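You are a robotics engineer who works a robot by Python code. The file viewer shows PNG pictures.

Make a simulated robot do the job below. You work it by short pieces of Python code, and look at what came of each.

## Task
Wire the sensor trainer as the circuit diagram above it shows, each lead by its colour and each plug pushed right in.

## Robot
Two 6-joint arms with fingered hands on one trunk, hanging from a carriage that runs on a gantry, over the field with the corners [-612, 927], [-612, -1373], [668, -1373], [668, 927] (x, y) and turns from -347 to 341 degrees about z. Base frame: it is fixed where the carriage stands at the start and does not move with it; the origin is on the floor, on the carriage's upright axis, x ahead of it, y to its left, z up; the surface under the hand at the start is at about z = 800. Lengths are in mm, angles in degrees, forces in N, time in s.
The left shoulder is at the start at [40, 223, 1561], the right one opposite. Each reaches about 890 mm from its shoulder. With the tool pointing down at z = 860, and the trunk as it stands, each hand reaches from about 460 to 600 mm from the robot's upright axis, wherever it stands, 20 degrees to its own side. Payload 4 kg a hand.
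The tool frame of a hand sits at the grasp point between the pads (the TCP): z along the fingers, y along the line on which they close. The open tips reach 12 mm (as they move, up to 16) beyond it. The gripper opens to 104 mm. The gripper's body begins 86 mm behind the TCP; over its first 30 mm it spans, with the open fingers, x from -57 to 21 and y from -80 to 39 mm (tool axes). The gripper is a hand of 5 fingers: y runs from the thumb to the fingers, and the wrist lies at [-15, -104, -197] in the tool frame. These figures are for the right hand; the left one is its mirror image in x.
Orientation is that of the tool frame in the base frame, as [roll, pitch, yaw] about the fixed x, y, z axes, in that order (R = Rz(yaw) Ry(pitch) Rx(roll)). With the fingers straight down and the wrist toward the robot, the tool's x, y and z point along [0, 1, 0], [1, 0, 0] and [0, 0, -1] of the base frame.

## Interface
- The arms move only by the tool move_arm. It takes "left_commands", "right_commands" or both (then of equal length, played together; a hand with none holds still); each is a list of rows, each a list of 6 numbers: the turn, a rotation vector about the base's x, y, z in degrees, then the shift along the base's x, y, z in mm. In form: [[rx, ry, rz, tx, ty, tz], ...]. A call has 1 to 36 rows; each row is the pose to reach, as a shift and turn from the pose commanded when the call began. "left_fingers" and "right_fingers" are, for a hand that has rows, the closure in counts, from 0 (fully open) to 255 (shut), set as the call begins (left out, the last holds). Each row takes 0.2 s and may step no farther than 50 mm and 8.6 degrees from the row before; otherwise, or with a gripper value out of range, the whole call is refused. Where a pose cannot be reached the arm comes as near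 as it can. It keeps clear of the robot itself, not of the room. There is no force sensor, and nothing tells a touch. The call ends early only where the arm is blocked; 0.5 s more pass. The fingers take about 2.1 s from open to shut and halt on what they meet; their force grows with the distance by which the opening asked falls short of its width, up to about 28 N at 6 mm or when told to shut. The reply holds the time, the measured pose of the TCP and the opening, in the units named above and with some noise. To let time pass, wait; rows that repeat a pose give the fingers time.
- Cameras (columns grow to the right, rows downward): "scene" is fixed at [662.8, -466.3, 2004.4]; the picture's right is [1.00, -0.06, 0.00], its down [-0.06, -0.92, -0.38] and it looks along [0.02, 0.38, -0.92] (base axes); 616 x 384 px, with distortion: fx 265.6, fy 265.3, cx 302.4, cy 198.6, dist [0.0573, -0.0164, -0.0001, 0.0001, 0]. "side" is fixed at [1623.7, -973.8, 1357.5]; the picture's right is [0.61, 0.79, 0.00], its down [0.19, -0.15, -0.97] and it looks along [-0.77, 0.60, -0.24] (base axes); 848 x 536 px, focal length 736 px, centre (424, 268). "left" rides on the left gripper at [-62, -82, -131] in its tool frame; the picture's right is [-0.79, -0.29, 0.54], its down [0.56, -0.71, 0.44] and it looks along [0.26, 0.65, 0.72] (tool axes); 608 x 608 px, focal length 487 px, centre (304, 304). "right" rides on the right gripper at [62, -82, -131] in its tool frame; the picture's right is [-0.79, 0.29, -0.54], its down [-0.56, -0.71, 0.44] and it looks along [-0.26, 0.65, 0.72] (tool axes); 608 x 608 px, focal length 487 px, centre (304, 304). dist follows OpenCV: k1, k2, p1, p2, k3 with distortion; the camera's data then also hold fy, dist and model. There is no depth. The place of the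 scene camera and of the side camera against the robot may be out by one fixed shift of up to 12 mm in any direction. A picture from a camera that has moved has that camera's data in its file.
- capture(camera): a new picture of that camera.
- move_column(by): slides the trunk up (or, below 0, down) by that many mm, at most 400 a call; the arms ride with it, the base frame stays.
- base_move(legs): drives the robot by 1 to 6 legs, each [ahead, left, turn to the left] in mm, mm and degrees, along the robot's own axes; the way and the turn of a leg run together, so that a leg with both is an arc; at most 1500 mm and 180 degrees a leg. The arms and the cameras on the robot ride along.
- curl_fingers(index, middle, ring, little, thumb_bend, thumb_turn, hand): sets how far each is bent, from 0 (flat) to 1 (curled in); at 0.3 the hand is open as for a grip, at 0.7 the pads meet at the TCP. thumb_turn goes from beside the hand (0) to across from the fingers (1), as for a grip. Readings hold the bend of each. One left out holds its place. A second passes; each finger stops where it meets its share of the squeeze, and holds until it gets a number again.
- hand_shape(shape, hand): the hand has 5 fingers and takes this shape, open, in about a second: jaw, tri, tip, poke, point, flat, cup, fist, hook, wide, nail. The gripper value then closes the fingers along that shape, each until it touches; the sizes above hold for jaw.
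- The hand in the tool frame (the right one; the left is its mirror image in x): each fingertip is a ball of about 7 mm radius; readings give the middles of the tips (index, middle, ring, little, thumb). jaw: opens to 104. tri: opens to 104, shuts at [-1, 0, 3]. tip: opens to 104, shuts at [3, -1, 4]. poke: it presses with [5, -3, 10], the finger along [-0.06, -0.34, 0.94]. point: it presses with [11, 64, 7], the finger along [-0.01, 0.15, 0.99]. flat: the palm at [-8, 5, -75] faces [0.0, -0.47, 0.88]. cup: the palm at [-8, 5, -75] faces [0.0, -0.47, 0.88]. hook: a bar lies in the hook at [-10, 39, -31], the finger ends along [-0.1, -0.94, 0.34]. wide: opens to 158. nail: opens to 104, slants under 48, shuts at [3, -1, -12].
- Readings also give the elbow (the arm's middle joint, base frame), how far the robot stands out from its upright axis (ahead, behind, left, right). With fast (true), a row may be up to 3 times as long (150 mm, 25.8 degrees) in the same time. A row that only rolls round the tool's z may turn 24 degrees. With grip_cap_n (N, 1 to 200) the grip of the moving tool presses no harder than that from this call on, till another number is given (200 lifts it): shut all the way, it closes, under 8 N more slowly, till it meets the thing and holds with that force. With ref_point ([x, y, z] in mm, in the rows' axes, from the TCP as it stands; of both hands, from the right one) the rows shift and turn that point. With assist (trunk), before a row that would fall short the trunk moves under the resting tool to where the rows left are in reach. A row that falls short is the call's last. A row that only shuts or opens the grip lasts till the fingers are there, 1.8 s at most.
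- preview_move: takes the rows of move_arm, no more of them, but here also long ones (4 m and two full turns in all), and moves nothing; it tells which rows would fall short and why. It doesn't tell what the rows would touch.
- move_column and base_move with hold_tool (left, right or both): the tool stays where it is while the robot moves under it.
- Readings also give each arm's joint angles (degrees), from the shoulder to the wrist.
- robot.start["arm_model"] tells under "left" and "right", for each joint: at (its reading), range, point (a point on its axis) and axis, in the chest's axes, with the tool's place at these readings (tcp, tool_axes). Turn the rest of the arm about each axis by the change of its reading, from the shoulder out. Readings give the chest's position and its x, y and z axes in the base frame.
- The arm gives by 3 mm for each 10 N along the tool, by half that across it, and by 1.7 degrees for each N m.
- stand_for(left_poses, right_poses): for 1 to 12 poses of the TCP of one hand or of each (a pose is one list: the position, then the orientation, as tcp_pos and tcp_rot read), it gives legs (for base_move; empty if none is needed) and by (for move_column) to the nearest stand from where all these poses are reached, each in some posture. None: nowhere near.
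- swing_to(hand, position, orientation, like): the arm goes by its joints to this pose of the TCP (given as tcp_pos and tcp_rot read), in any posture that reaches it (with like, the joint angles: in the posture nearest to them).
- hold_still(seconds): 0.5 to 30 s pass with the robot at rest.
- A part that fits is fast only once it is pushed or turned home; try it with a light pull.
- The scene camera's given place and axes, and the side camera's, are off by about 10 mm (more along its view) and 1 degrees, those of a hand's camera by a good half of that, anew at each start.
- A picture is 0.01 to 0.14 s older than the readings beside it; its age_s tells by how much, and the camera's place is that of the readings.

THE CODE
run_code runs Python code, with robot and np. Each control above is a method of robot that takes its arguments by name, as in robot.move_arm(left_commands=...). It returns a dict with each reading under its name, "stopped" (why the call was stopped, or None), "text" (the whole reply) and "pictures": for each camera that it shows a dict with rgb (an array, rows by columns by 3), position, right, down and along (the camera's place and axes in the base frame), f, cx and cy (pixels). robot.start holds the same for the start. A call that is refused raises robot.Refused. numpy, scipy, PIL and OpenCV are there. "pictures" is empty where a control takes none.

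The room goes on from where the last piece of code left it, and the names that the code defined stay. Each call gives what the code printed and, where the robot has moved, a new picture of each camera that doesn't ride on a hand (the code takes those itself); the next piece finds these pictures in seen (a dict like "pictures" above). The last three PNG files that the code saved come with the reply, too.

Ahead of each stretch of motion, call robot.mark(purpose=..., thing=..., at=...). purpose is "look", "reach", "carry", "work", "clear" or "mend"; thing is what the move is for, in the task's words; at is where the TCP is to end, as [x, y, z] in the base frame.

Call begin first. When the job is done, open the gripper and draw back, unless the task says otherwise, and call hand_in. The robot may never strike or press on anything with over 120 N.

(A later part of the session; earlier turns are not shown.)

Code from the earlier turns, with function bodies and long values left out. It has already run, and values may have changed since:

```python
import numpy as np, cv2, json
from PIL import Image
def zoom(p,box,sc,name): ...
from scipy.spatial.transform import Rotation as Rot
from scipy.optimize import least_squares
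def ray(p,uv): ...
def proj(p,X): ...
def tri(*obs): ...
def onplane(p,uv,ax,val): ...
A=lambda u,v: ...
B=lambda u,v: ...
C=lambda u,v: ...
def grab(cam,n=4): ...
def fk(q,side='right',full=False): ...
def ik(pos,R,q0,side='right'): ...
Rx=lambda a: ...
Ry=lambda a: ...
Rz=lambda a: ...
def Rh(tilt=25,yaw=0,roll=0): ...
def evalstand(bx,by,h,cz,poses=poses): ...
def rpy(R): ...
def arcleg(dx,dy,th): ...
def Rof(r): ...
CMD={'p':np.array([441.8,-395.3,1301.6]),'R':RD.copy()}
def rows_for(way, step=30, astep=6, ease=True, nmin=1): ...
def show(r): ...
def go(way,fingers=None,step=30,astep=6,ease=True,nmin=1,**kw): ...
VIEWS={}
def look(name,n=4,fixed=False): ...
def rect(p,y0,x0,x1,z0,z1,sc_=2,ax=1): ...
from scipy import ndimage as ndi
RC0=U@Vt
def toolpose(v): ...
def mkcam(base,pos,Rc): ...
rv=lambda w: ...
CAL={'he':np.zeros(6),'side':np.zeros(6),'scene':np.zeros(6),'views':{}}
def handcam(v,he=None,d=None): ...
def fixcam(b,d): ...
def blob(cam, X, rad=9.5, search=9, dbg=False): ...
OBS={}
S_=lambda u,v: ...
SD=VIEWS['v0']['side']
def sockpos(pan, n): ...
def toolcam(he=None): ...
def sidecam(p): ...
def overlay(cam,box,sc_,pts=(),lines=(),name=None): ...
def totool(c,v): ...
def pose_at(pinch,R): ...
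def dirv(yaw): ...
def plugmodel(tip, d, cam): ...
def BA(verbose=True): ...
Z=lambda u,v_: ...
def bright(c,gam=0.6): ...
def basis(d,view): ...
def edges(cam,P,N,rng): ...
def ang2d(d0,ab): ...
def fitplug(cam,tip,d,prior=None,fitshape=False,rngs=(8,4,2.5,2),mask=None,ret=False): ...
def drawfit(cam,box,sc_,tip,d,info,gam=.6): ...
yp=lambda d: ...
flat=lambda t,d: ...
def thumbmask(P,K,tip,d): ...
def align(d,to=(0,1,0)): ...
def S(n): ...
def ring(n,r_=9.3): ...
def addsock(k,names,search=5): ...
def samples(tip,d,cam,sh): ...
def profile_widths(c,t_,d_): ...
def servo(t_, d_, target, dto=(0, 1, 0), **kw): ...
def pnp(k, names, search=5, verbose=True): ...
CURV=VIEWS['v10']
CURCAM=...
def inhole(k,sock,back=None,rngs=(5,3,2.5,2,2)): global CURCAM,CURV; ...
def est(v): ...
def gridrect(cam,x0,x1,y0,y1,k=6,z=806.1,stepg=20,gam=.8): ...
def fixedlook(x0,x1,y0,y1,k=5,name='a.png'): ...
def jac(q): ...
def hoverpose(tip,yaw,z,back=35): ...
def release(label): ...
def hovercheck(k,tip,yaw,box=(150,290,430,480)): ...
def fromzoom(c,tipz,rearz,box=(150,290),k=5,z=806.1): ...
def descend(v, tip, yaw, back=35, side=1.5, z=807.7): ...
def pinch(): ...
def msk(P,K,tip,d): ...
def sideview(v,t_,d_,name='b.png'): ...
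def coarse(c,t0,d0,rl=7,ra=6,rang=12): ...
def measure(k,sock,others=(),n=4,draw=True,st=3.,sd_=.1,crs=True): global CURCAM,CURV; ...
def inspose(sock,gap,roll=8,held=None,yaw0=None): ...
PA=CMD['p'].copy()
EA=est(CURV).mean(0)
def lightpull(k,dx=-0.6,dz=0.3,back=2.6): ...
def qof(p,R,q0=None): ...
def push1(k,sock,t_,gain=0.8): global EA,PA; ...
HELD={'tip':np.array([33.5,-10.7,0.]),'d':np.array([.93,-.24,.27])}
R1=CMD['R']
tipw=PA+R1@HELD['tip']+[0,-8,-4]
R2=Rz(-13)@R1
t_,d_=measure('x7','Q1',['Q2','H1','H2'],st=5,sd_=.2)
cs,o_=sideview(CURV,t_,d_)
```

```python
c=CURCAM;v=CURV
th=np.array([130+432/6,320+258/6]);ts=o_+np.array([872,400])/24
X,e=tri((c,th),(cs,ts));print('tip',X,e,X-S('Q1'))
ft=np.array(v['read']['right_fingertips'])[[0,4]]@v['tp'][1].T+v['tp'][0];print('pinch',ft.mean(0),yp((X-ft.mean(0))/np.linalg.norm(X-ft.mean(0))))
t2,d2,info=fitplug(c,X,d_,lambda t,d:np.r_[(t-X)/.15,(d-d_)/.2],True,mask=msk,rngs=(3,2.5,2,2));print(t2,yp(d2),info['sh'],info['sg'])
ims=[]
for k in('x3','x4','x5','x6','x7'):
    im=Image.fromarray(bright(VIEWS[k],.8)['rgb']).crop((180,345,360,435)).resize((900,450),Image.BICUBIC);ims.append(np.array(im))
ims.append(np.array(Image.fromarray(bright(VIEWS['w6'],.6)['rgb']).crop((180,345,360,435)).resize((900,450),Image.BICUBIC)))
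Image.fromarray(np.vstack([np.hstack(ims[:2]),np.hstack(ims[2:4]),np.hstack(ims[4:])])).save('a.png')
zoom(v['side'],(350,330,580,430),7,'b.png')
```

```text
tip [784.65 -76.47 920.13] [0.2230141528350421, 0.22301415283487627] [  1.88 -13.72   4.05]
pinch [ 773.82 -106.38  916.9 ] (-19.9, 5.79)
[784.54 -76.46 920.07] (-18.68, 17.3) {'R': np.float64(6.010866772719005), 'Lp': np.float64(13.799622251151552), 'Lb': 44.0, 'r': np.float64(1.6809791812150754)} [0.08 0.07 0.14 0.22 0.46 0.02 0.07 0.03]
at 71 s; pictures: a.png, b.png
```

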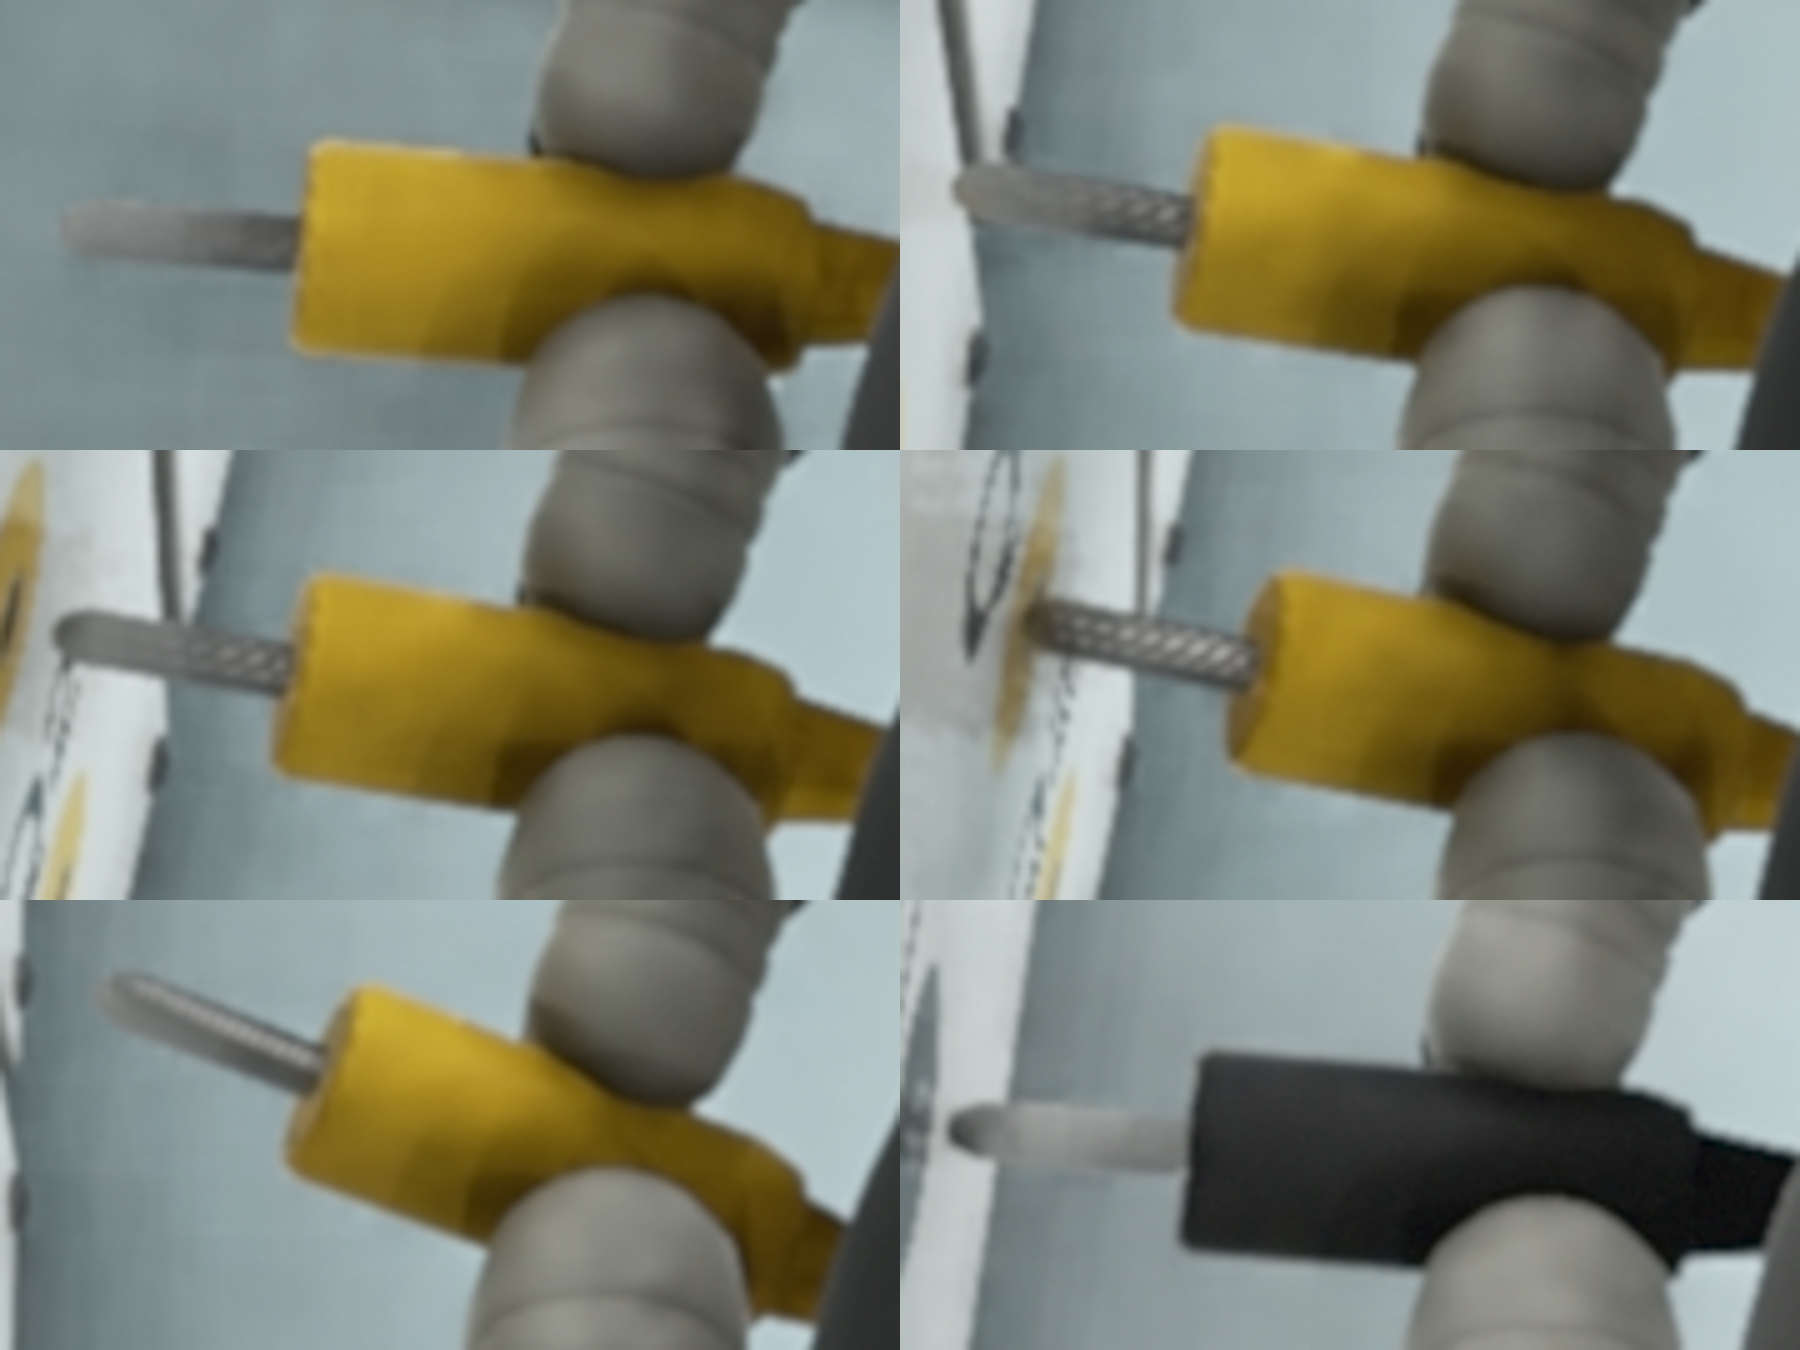

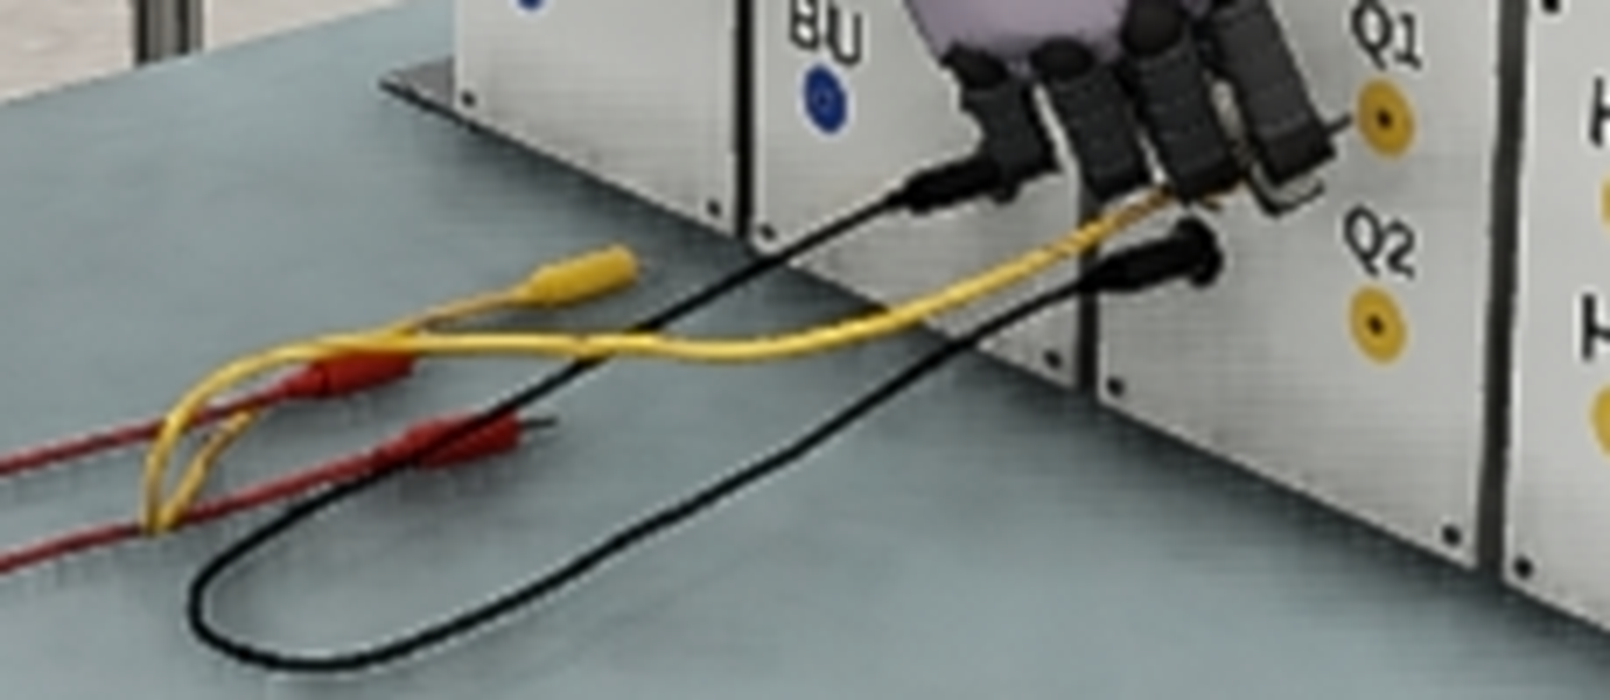

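```python
G=Rz(-12)@Ry(5.5)@Rh(25)
yaw=-15.
Rt=Rz(yaw)@G
OFF=np.array([-0.6,0.2,-1.0])
wt=pose_at(np.array([800,-150,807.0])-OFF,Rt)
robot.mark(purpose='mend',thing='yellow lead, re-seat plug in the pinch on the table',at=[float(x) for x in wt[0]])
p0=CMD['p'].copy()
go([(p0+[10,-24,-10],Rt),(wt[0]+[-2,0,40],Rt),(wt[0]+[0,0,16],Rt)],step=22,fingers=255,grip_cap_n=12)
v=look('x8',2);zoom(bright(v),(170,320,400,460),5,'a.png')
go([wt],step=5,fingers=255,grip_cap_n=2)
v=look('x9',3,True);zoom(bright(v),(170,320,400,460),5,'b.png');print(est(v).mean(0)-CMD['p'])
zoom(v['side'],(350,330,600,450),6,'c.png')
```

```text
t 72.9 stop None pos [799.4, -148.1, 810.2] rot [-174.0, -24.9, 60.3] w 4.2 tips [7.0, 6.1, -11.9] [2.4, -14.1, -13.0] q [-3.8, 35.7, 0.0, 76.1, -3.6, -70.5, 132.0] chest [151.1, -546.6, 1335.1]
   meas-cmd [-1.34  0.66 -0.96] [-0.01 -0.06 -0.17]
t 74.2 stop None pos [800.6, -147.8, 796.9] rot [-174.1, -25.0, 60.4] w 6.7 tips [5.9, 7.7, -12.3] [0.8, -15.0, -14.1] q [-2.8, 34.4, 0.0, 72.9, -5.2, -68.0, 131.9] chest [151.2, -546.6, 1335.1]
   meas-cmd [-0.14  0.96  1.74] [ 0.03 -0.19 -0.11]
[0.13 0.93 0.98]
at 74 s; pictures: scene, side, a.png, b.png, c.png
```

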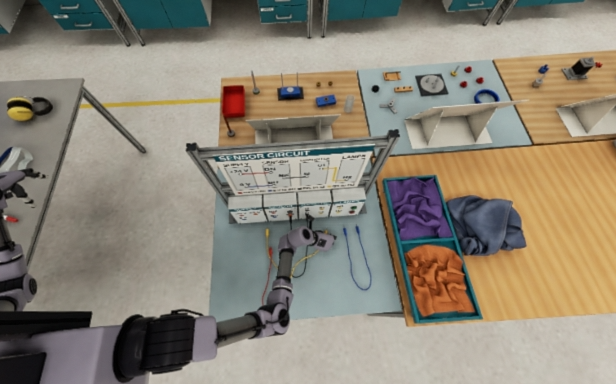

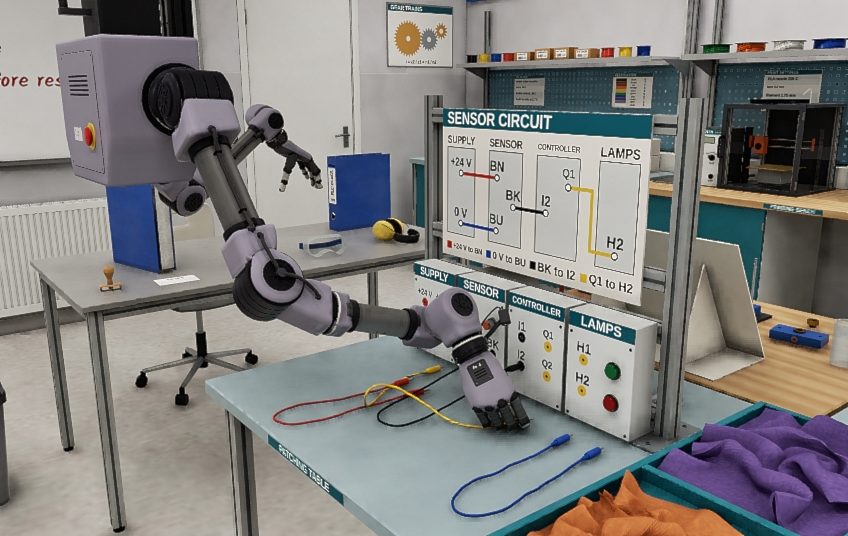

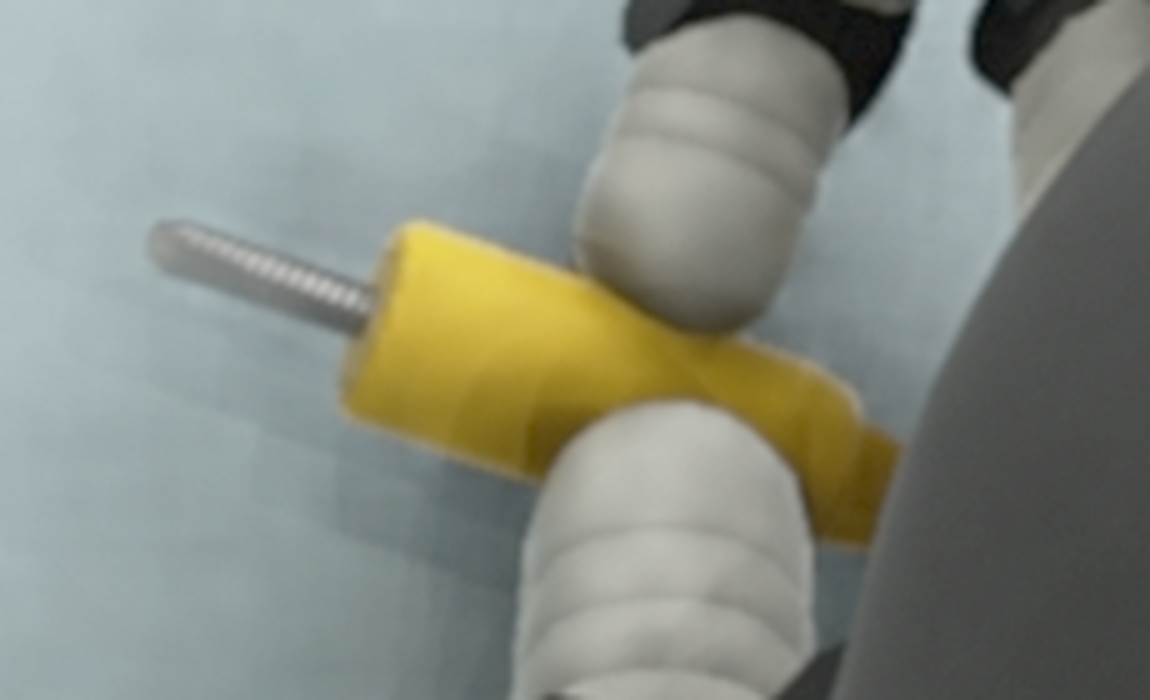

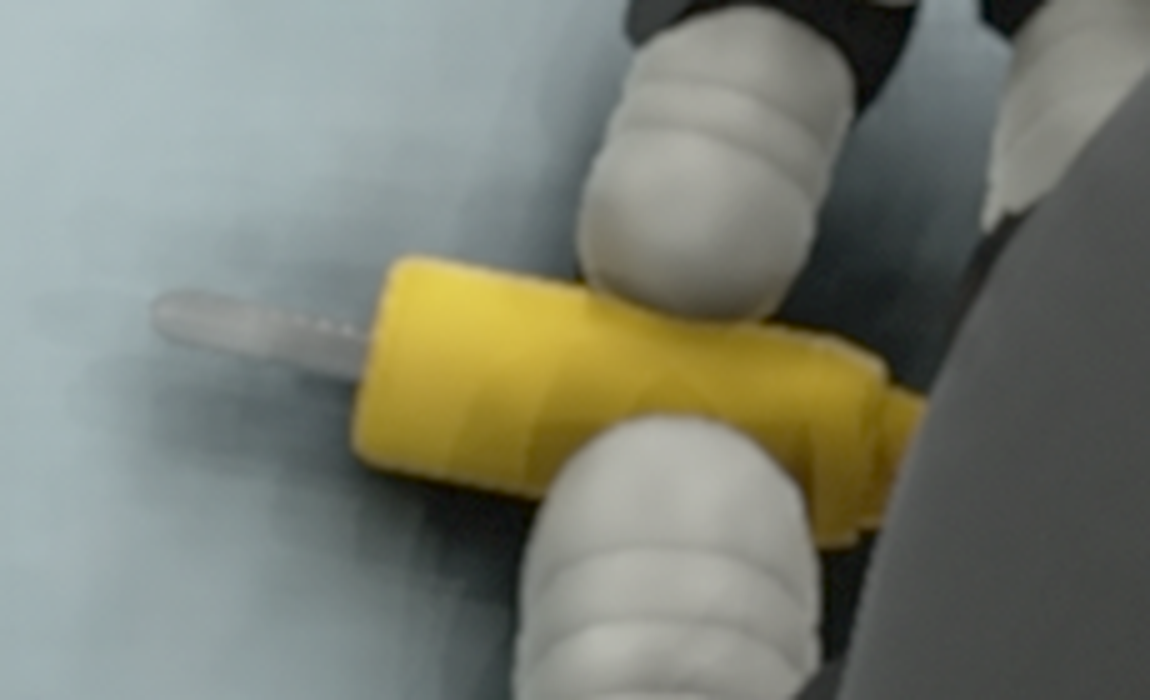

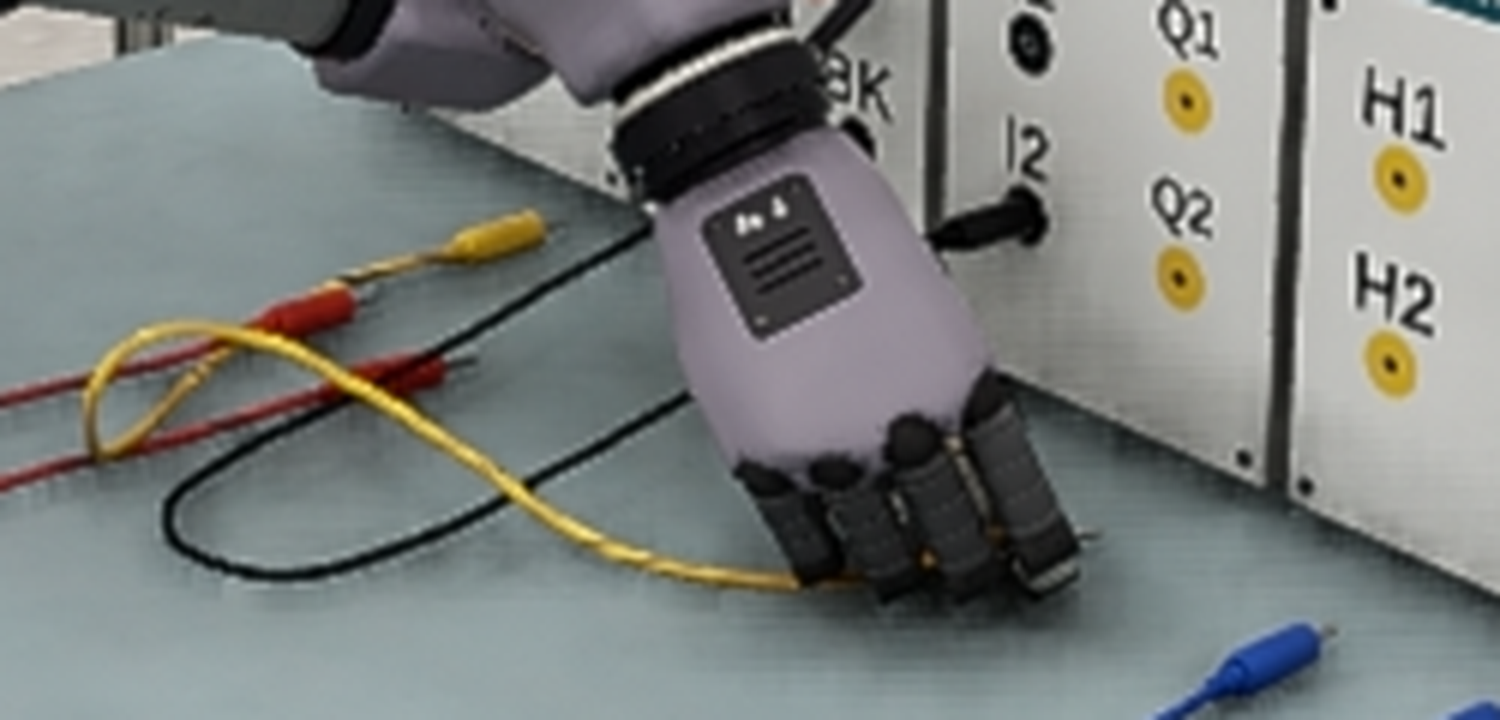

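```python
go([(CMD['p']+[0,0,-2.0],CMD['R'])],nmin=2,ease=False)
print(est(look('x10',1)).mean(0)-CMD['p'])
HELD={'tip':np.array([30.3,-10.5,3.0]),'d':np.array([.875,-.23,.42])};HELD['d']/=np.linalg.norm(HELD['d'])
def lookpose(sock,gap,yawoff=-13,roll=2):
    p_,R_=inspose(sock,gap,roll);R2=Rz(yawoff)@R_
    return S(sock)+[0,-gap,0]-R2@HELD['tip']-OFF,R2
w=lookpose('Q1',14,-15,0)
robot.mark(purpose='carry',thing='yellow lead, first plug to socket Q1',at=[float(x) for x in w[0]])
p0=CMD['p'].copy()
go([(p0+[0,0,4],CMD['R']),(p0+[-1,2,22],CMD['R']),(w[0]+[3,-14,-20],w[1]),w],step=16,fingers=255,grip_cap_n=14)
t_,d_=measure('x11','Q1',['Q2','H1','H2'])
cs,o_=sideview(CURV,t_,d_)
def seat(v,t_,d_):
    p,R=v['tp'];p=p+CAL['views'].get(v['name'],np.zeros(6))[:3];m=(np.array(v['read']['right_fingertips'])[[0,4]]@R.T+p).mean(0)
    a=(t_-m)@d_;print('pinch is',round(a,1),'behind tip; axis relative to tip centres',t_-a*d_-m)
seat(CURV,t_,d_)
```

```text
t 75.0 stop None pos [800.5, -147.5, 795.4] rot [-174.2, -25.2, 60.7] w 5.7 tips [6.2, 6.0, -11.8] [1.4, -15.5, -13.0] q [-2.7, 34.3, 0.0, 72.7, -5.3, -67.8, 132.0] chest [151.2, -546.4, 1335.1]
   meas-cmd [-0.24  1.26  2.24] [ 0.16 -0.37  0.15]
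[-0.06  1.55  2.94]
t 77.5 stop None pos [776.1, -106.3, 905.0] rot [-174.3, -24.5, 59.5] w 4.6 tips [6.4, 6.4, -10.7] [1.1, -14.0, -12.8] q [2.0, 38.5, 0.0, 88.3, -0.4, -88.1, 128.0] chest [151.1, -546.7, 1335.1]
   meas-cmd [-1.95  0.55 -1.37] [ 0.13 -0.24  0.24]
pnp ['Q1', 'Q2'] [ 1.2  -0.41  0.24  0.01 -0.01 -0.01] [ 0.03 -0.   -0.02 -0.05]
plug [785.79 -76.26 914.41] (-19.73, 2.09) sg [0.17 0.07 0.4  0.28 0.6 ] tool {'tip': array([31.46, -7.97,  4.95]), 'd': array([ 0.91, -0.15,  0.39])} prior [782.8  -76.78 915.91] (-14.79, 0.29)
tip-socket [  3.03 -13.52  -1.67]
pinch is 32.3 behind tip; axis relative to tip centres [ 0.31  0.06 -4.37]
at 77 s; pictures: scene, side, a.png, b.png
```

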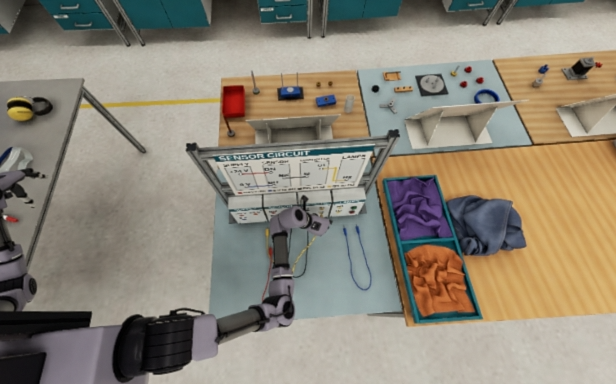

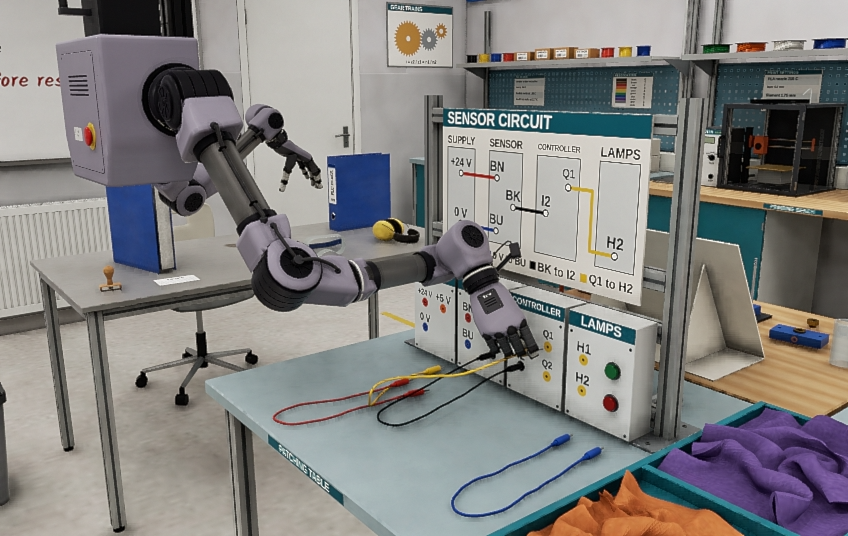

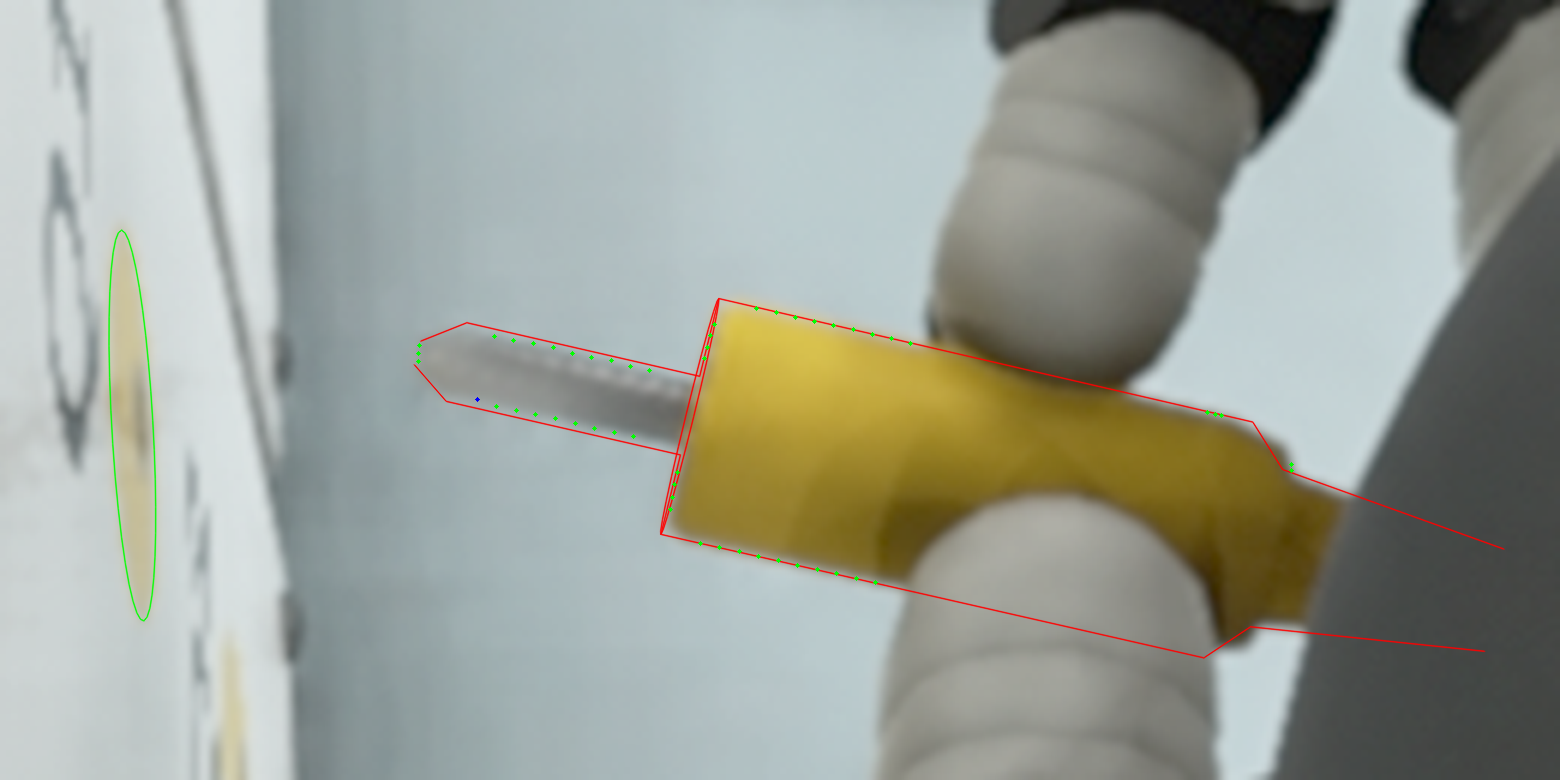

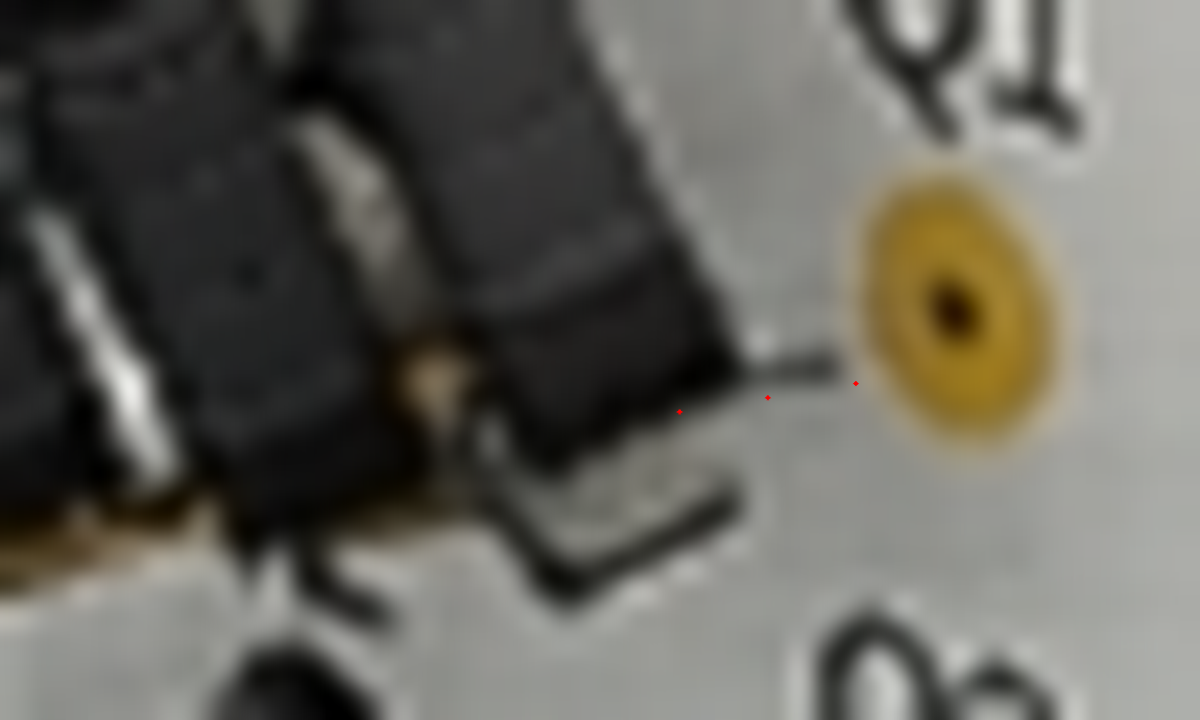

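```python
BIAS=1.1
def unbias(t_,c): u=c['position']-t_;return t_+BIAS*u/np.linalg.norm(u)
HELD=dict(CURV['held'])
X,e=tri((CURCAM,proj(CURCAM,t_)),(cs,o_+np.array([848,364])/24));print(X,e,unbias(t_,CURCAM))
tt=unbias(t_,CURCAM);tt=tt+(X-tt)*0.3
robot.mark(purpose='work',thing='yellow lead, push plug into Q1',at=[float(x) for x in S('Q1')+[0,-18,-11]])
servo(tt,d_,S('Q1')+[0,-3.0,0.0],step=6,astep=5)
t_,d_=measure('x12','Q1',['Q2','H1','H2']);seat(CURV,t_,d_)
print('unbiased',unbias(t_,CURCAM)-S('Q1'),est(CURV)-CMD['p'])
cs,o_=sideview(CURV,t_,d_)
```

```text
[785.1  -76.33 915.74] [0.06467263616206752, 0.06467263616207329] [785.31 -76.28 915.4 ]
t 78.9 stop None pos [785.8, -96.7, 906.5] rot [-175.2, -22.2, 79.4] w 4.6 tips [6.4, 6.4, -10.7] [1.1, -14.0, -12.8] q [-3.5, 45.4, 0.0, 90.1, 8.1, -75.5, 114.3] chest [151.2, -546.7, 1335.1]
   meas-cmd [-0.53  0.75 -1.61] [-0.12 -0.2   0.07]
pnp ['Q1', 'Q2', 'H1', 'H2'] [ 1.08 -0.43 -0.31 -0.    0.4   0.03] [ 0.32 -1.67 -0.2   1.1  -0.3   0.3   0.16 -0.14]
plug [785.19 -65.74 914.16] (-1.0, -0.25) sg [0.13 0.03 0.27 0.22 0.44] tool {'tip': array([31.54, -7.48,  5.05]), 'd': array([ 0.91, -0.13,  0.39])} prior [784.69 -65.78 914.27] (-0.16, -0.43)
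tip-socket [ 2.42 -3.   -1.92]
pinch is 32.4 behind tip; axis relative to tip centres [ 0.38 -0.03 -4.57]
unbiased [ 1.97 -3.13 -0.92] [[-0.53  0.75 -1.61]
 [ 0.09 -0.06 -1.35]
 [-0.36 -0.27 -2.19]]
at 79 s; pictures: scene, side, a.png, b.png
```

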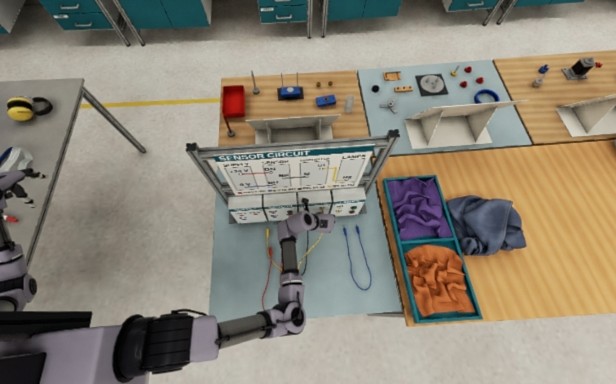

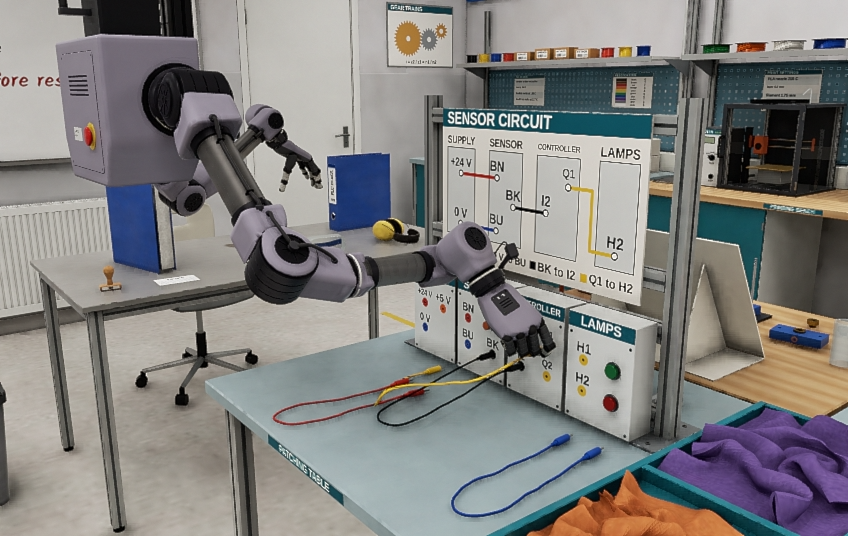

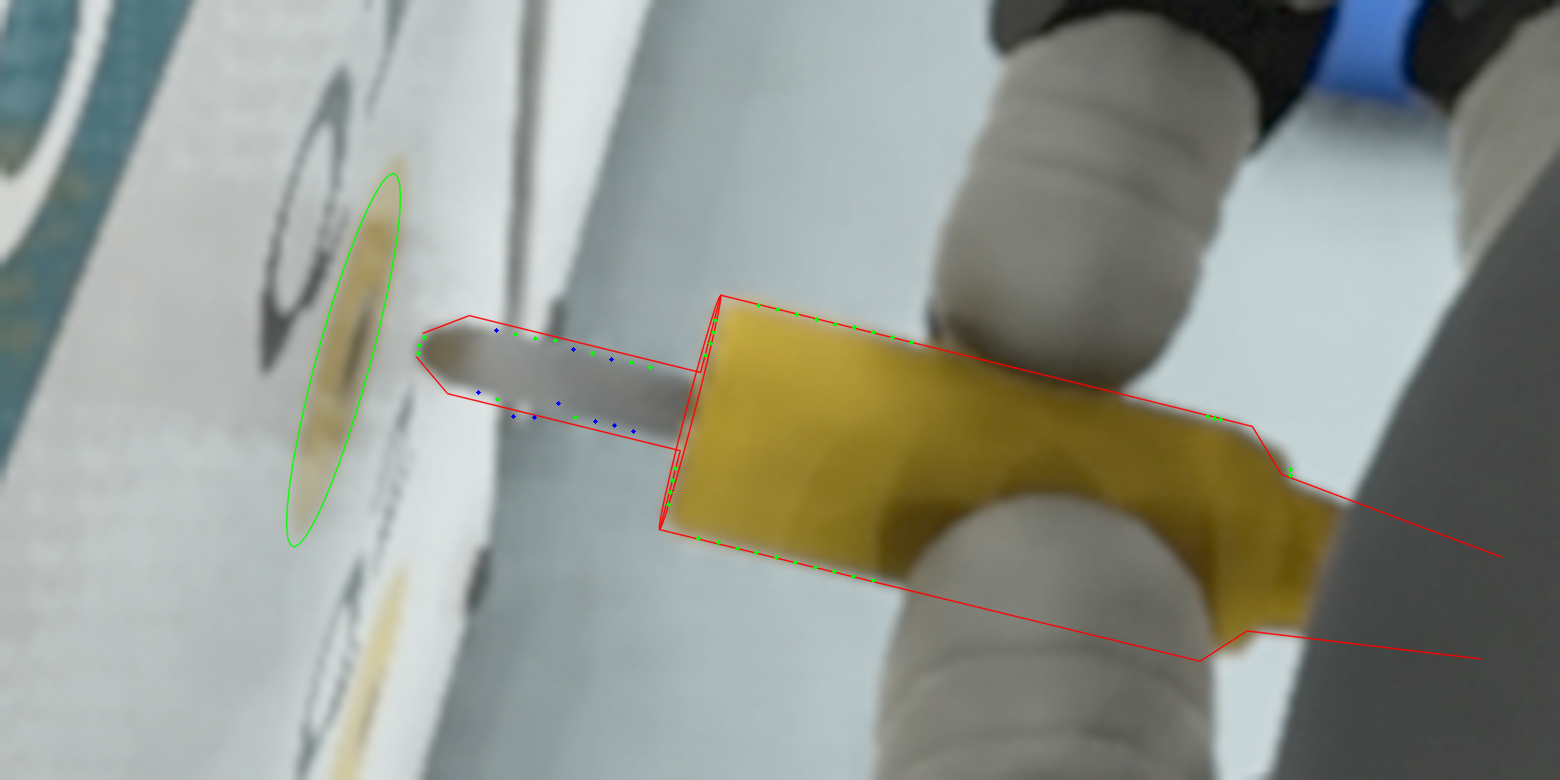

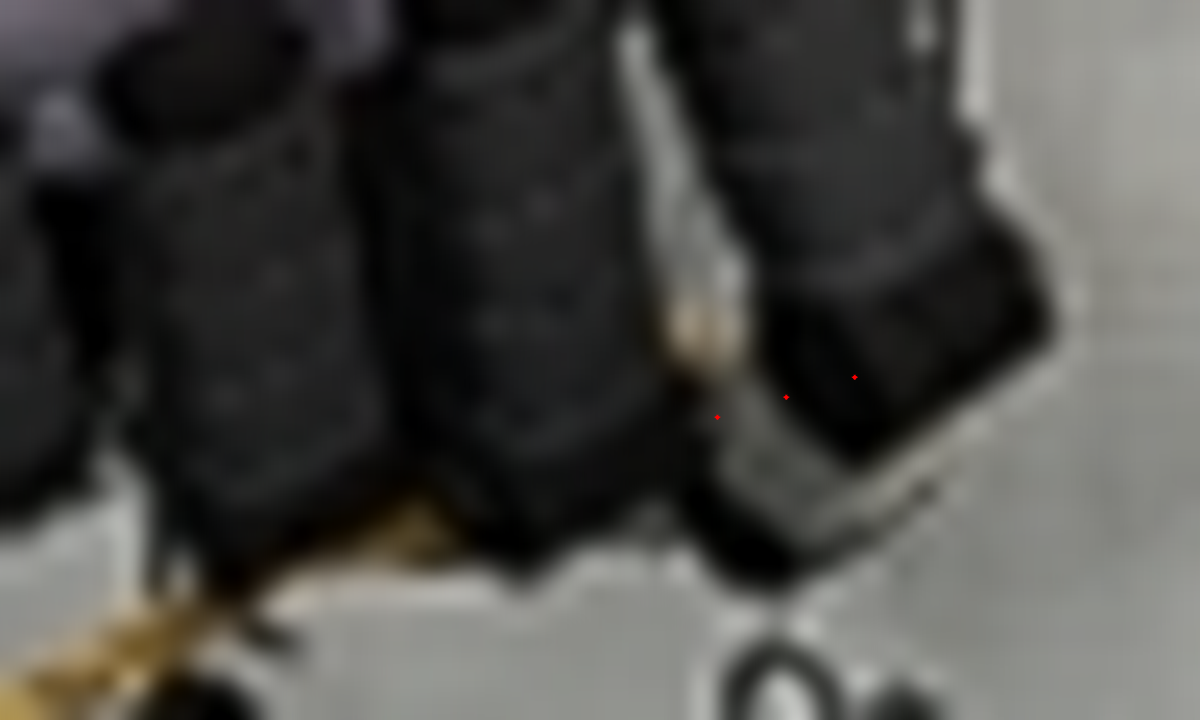

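```python
import inspect
COL={'24V':'r','5V':'r','BN':'r','0V':'b','BU':'b','BK':'k','I1':'k','I2':'k','Q1':'y','Q2':'y','H1':'y','H2':'y'}
def blob2(cam,n,search=4):
    X=S(n);rad=9.3;k=5;w=rad+search+4
    uvc=proj(cam,X);h_,w_=cam['rgb'].shape[:2]
    if not(0<uvc[0]<w_ and 0<uvc[1]<h_) or (X-cam['position'])@cam['along']<20: return None
    if COL[n]=='k':
        b=blob(cam,X,rad,search);return b
    im=rect(cam,X[1],X[0]-w,X[0]+w,X[2]-w,X[2]+w,k).astype(float)+3
    bad=(im[...,0]>253)&(im[...,1]<8)
    R_,G_,B_=im[...,0],im[...,1],im[...,2]
    a={'y':1-B_/R_,'r':1-G_/R_,'b':1-R_/B_}[COL[n]];a[bad]=0
    yy,xx=np.mgrid[:a.shape[0],:a.shape[1]]
    n_=int(rad*k*1.3);ky,kx=np.mgrid[-n_:n_+1,-n_:n_+1];rr=np.hypot(kx,ky)/k
    ker=((rr<rad)&(rr>4)).astype(float);ker/=ker.sum();k2=((rr>rad)&(rr<rad*1.3)).astype(float);ker-=k2/k2.sum()
    sc_=cv2.filter2D(a,-1,ker);sc_[np.hypot(xx-w*k,yy-w*k)>search*k]=-9
    cy,cx=np.unravel_index(sc_.argmax(),sc_.shape)
    th=np.linspace(0,2*np.pi,72,endpoint=False);rs=np.arange(rad-4,rad+3.9,.1);BD=ndi.binary_dilation(bad,iterations=6).astype(float)
    for it in range(3):
        co=[cy+np.outer(np.sin(th),rs*k),cx+np.outer(np.cos(th),rs*k)]
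        prof=ndi.map_coordinates(a,co,order=1);bd=ndi.map_coordinates(BD,co,order=0).max(1)>0
        lo=np.percentile(prof[:,-5:],30);E=[]
        for j in range(len(th)):
            hi=prof[j,8:22].mean();mid=(hi+lo)/2
            if bd[j] or hi-lo<.1: continue
            ii=np.where(prof[j,20:]<mid)[0]
            if len(ii)==0 or ii[0]==0: continue
            i=ii[0]+20;r_=rs[i-1]+.1*(prof[j,i-1]-mid)/(prof[j,i-1]-prof[j,i]);E.append((cx/k+r_*np.cos(th[j]),cy/k+r_*np.sin(th[j])))
        if len(E)<40: return None
        E=np.array(E);f=least_squares(lambda c:np.hypot(E[:,0]-c[0],E[:,1]-c[1])-c[2],[cx/k,cy/k,rad],loss='cauchy',f_scale=.3)
        cx,cy=f.x[0]*k,f.x[1]*k
    Xc=np.array([X[0]-w+f.x[0],X[1],X[2]+w-f.x[1]])
    return proj(cam,Xc),Xc,f.x[2],np.median(np.abs(f.fun)),len(E)
def toolpose(v):
    rd=v['read'];R1=Rof(rd);Rc=np.c_[v['right'],v['down'],v['along']];R2=Rc@RC0.T
    CA=np.array(rd['chest axes']).T;R3=CA@fk(rd['right_joint angles'])[1]
    return np.array([.38,.38,.24])@est(v),Rot.from_matrix([R1,R2,R3]).mean([.38,.38,.24]).as_matrix()
def pnp(k,names,search=5,verbose=True):
    v=VIEWS[k];c=handcam(v);L=[]
    for key in[kk for kk in OBS if kk[0]==k]: del OBS[key]
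    for n in names:
        b=blob2(c,n,search)
        if b is not None and abs(b[2]-9.3)<.8: L.append((n,b[0]));OBS[(k,n)]=b[0]
    def f(x):
        cam=handcam(v,d=x)
        return np.r_[np.ravel([(proj(cam,S(n))-uv)/(.3 if n==names[0] else .45) for n,uv in L]),x[:3]/.5,x[3:]/.07]
    sol=least_squares(f,np.zeros(6),loss='soft_l1',f_scale=2);CAL['views'][k]=sol.x;cam=handcam(v,d=sol.x)
    if verbose: print('pnp',sol.x,{n:np.round(proj(cam,S(n))-uv,2).tolist() for n,uv in L})
    return cam
for k in VIEWS: VIEWS[k]['tp']=toolpose(VIEWS[k])
H0=dict(HELD)
for k in('x4','x5','x7','x11','x12'):
    HELD=dict(VIEWS[k]['held']);print('--',k)
    t_,d_=measure(k,'Q1',['Q2','H1','H2'],draw=k=='x12');print('   unbiased',unbias(t_,CURCAM)-S('Q1'))
```

```text
-- x4
pnp [ 0.37 -0.31  0.11 -0.01  0.   -0.01] {'Q1': [-0.05, -0.05], 'Q2': [0.2, 0.03], 'H1': [0.06, 0.01]}
plug [788.03 -70.75 914.03] (-5.01, 0.3) sg [0.16 0.04 0.34 0.27 0.63] tool {'tip': array([ 33.51, -10.45,   4.7 ]), 'd': array([ 0.89, -0.19,  0.41])} prior [788.02 -70.75 914.06] (-5.0, 0.34)
tip-socket [ 5.27 -8.01 -2.04]
   unbiased [ 4.86 -8.14 -1.03]
-- x5
pnp [ 0.41  0.59 -0.17 -0.03 -0.   -0.03] {'Q1': [-0.2, -0.01], 'Q2': [0.15, -0.46], 'H1': [-0.06, 0.19], 'H2': [0.43, 0.2]}
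plug [781.69 -66.03 917.68] (-0.54, 1.35) sg [0.17 0.04 0.37 0.3  0.67] tool {'tip': array([ 33.62, -10.25,   4.5 ]), 'd': array([ 0.9, -0.2,  0.4])} prior [781.69 -66.03 917.67] (-0.55, 1.33)
tip-socket [-1.07 -3.29  1.6 ]
   unbiased [-1.48 -3.45  2.61]
-- x7
pnp [ 0.45  0.17 -0.8  -0.05  0.03 -0.08] {'Q1': [-0.27, -0.18], 'H1': [0.08, 2.45], 'H2': [1.05, -0.48]}
plug [783.65 -76.43 921.42] (-16.97, 21.23) sg [0.32 0.09 0.63 0.42 0.85] tool {'tip': array([35.02, -8.52, -4.67]), 'd': array([ 0.98, -0.17,  0.06])} prior [783.7  -76.42 921.33] (-17.03, 21.1)
tip-socket [  0.89 -13.69   5.34]
   unbiased [  0.43 -13.73   6.34]
-- x11
pnp [ 1.4  -0.1  -1.09  0.01  0.06 -0.05] {'Q1': [-0.14, -0.32], 'H1': [1.07, 1.84], 'H2': [-0.49, -0.08]}
plug [786.2  -76.1  912.93] (-19.79, 2.0) sg [0.16 0.07 0.38 0.28 0.58] tool {'tip': array([31.45, -7.95,  4.99]), 'd': array([ 0.91, -0.15,  0.39])} prior [786.18 -76.09 912.98] (-19.76, 2.06)
tip-socket [  3.43 -13.35  -3.15]
   unbiased [  2.96 -13.37  -2.16]
-- x12
pnp [ 0.45 -0.25 -0.52 -0.    0.01 -0.03] {'Q1': [-0.04, -0.08], 'Q2': [0.01, -0.14], 'H1': [0.16, 0.98], 'H2': [0.04, -0.38]}
plug [784.49 -65.71 913.76] (-1.05, -0.25) sg [0.13 0.03 0.27 0.22 0.44] tool {'tip': array([31.54, -7.48,  5.06]), 'd': array([ 0.91, -0.13,  0.39])} prior [784.49 -65.71 913.76] (-1.05, -0.25)
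tip-socket [ 1.73 -2.97 -2.32]
   unbiased [ 1.27 -3.09 -1.33]
at 79 s; pictures: a.png
```

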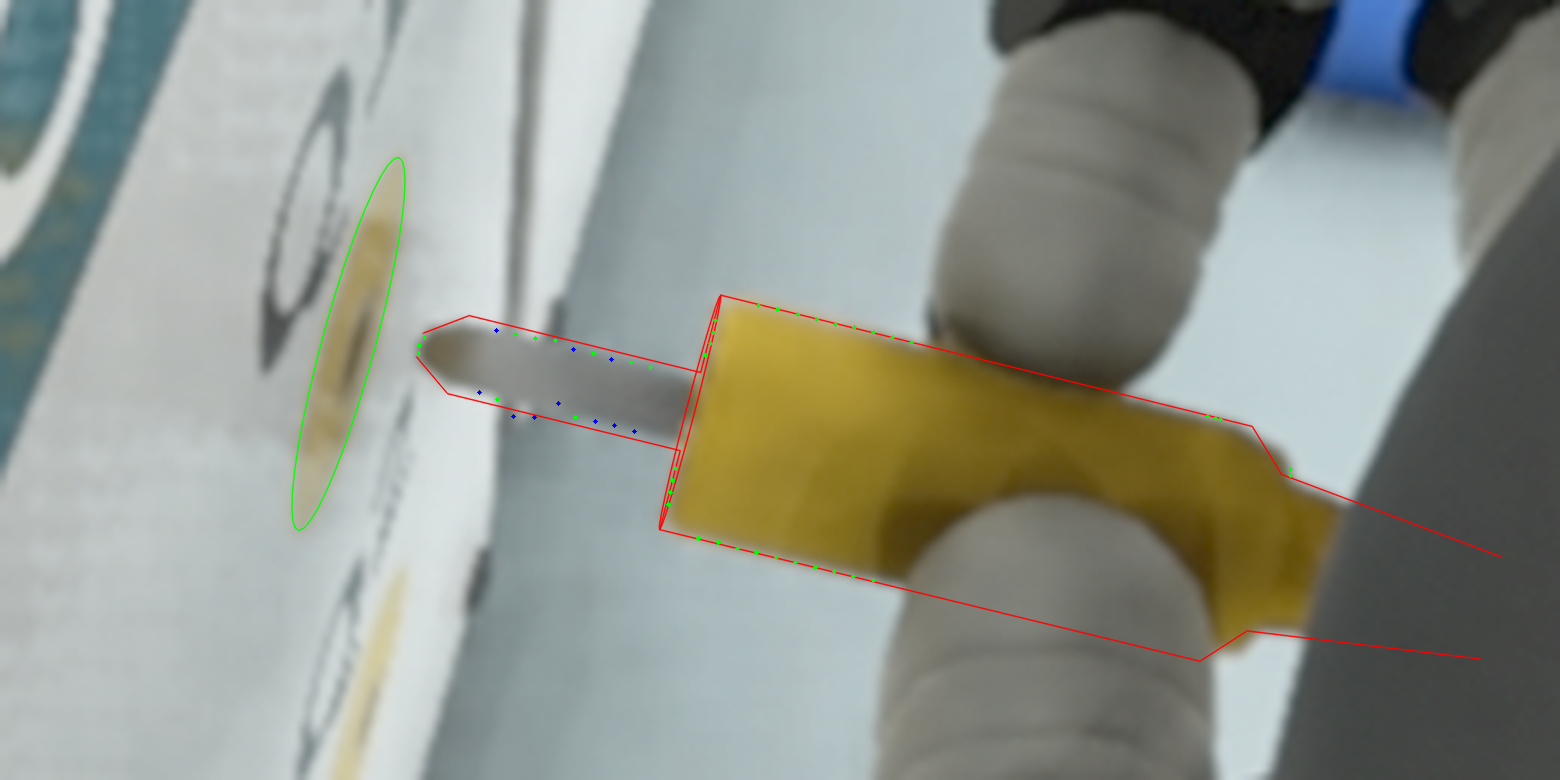

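```python
HELD=dict(VIEWS['x11']['held']);t11,d11=measure('x11','Q1',['Q2','H2'],draw=False);c11=CURCAM
us=proj(sidecam(SD),np.array([785.79,-76.26,914.41])).astype(int);o11=np.array([us[0]-35,us[1]-15])
X,e=tri((c11,proj(c11,t11)),(sidecam(SD),o11+np.array([848,364])/24));u=c11['position']-t11;u/=np.linalg.norm(u);print('side says nearer by',(X-t11)@u,e,est(VIEWS['x11'])-VIEWS['x11']['cmd'][0])
HELD=dict(VIEWS['x12']['held']);t_,d_=measure('x12','Q1',['Q2','H2'],draw=False);print(unbias(t_,CURCAM)-S('Q1'))
# the side camera's own residual on Q1 in that picture
print(blob(sidecam(VIEWS['x11']['side']),S('Q1'),9.2,3)[1]-S('Q1'))
```

```text
pnp [ 0.98 -0.17 -0.    0.01  0.04  0.01] {'Q1': [0.07, -0.2], 'H2': [-0.24, 0.57]}
plug [785.74 -76.16 914.02] (-19.74, 2.01) sg [0.16 0.07 0.38 0.28 0.58] tool {'tip': array([31.44, -7.95,  4.99]), 'd': array([ 0.91, -0.15,  0.39])} prior [785.74 -76.16 914.02] (-19.74, 2.01)
tip-socket [  2.98 -13.42  -2.06]
side says nearer by 1.823707129546049 [0.028095828811530037, 0.028095828811847502] [[-1.95  0.55 -1.37]
 [-1.26  0.64 -1.73]
 [-0.98  0.06 -1.93]]
pnp [ 0.27 -0.3   0.01  0.   -0.01 -0.  ] {'Q1': [0.02, 0.05], 'Q2': [0.04, -0.18], 'H2': [0.02, -0.01]}
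plug [784.29 -65.76 914.29] (-1.02, -0.25) sg [0.13 0.03 0.27 0.22 0.44] tool {'tip': array([31.54, -7.48,  5.06]), 'd': array([ 0.91, -0.13,  0.39])} prior [784.29 -65.76 914.29] (-1.02, -0.25)
tip-socket [ 1.52 -3.02 -1.79]
[ 1.07 -3.15 -0.79]
[-0.19  0.   -0.12]
at 79 s; pictures: none, as the robot has not moved
```

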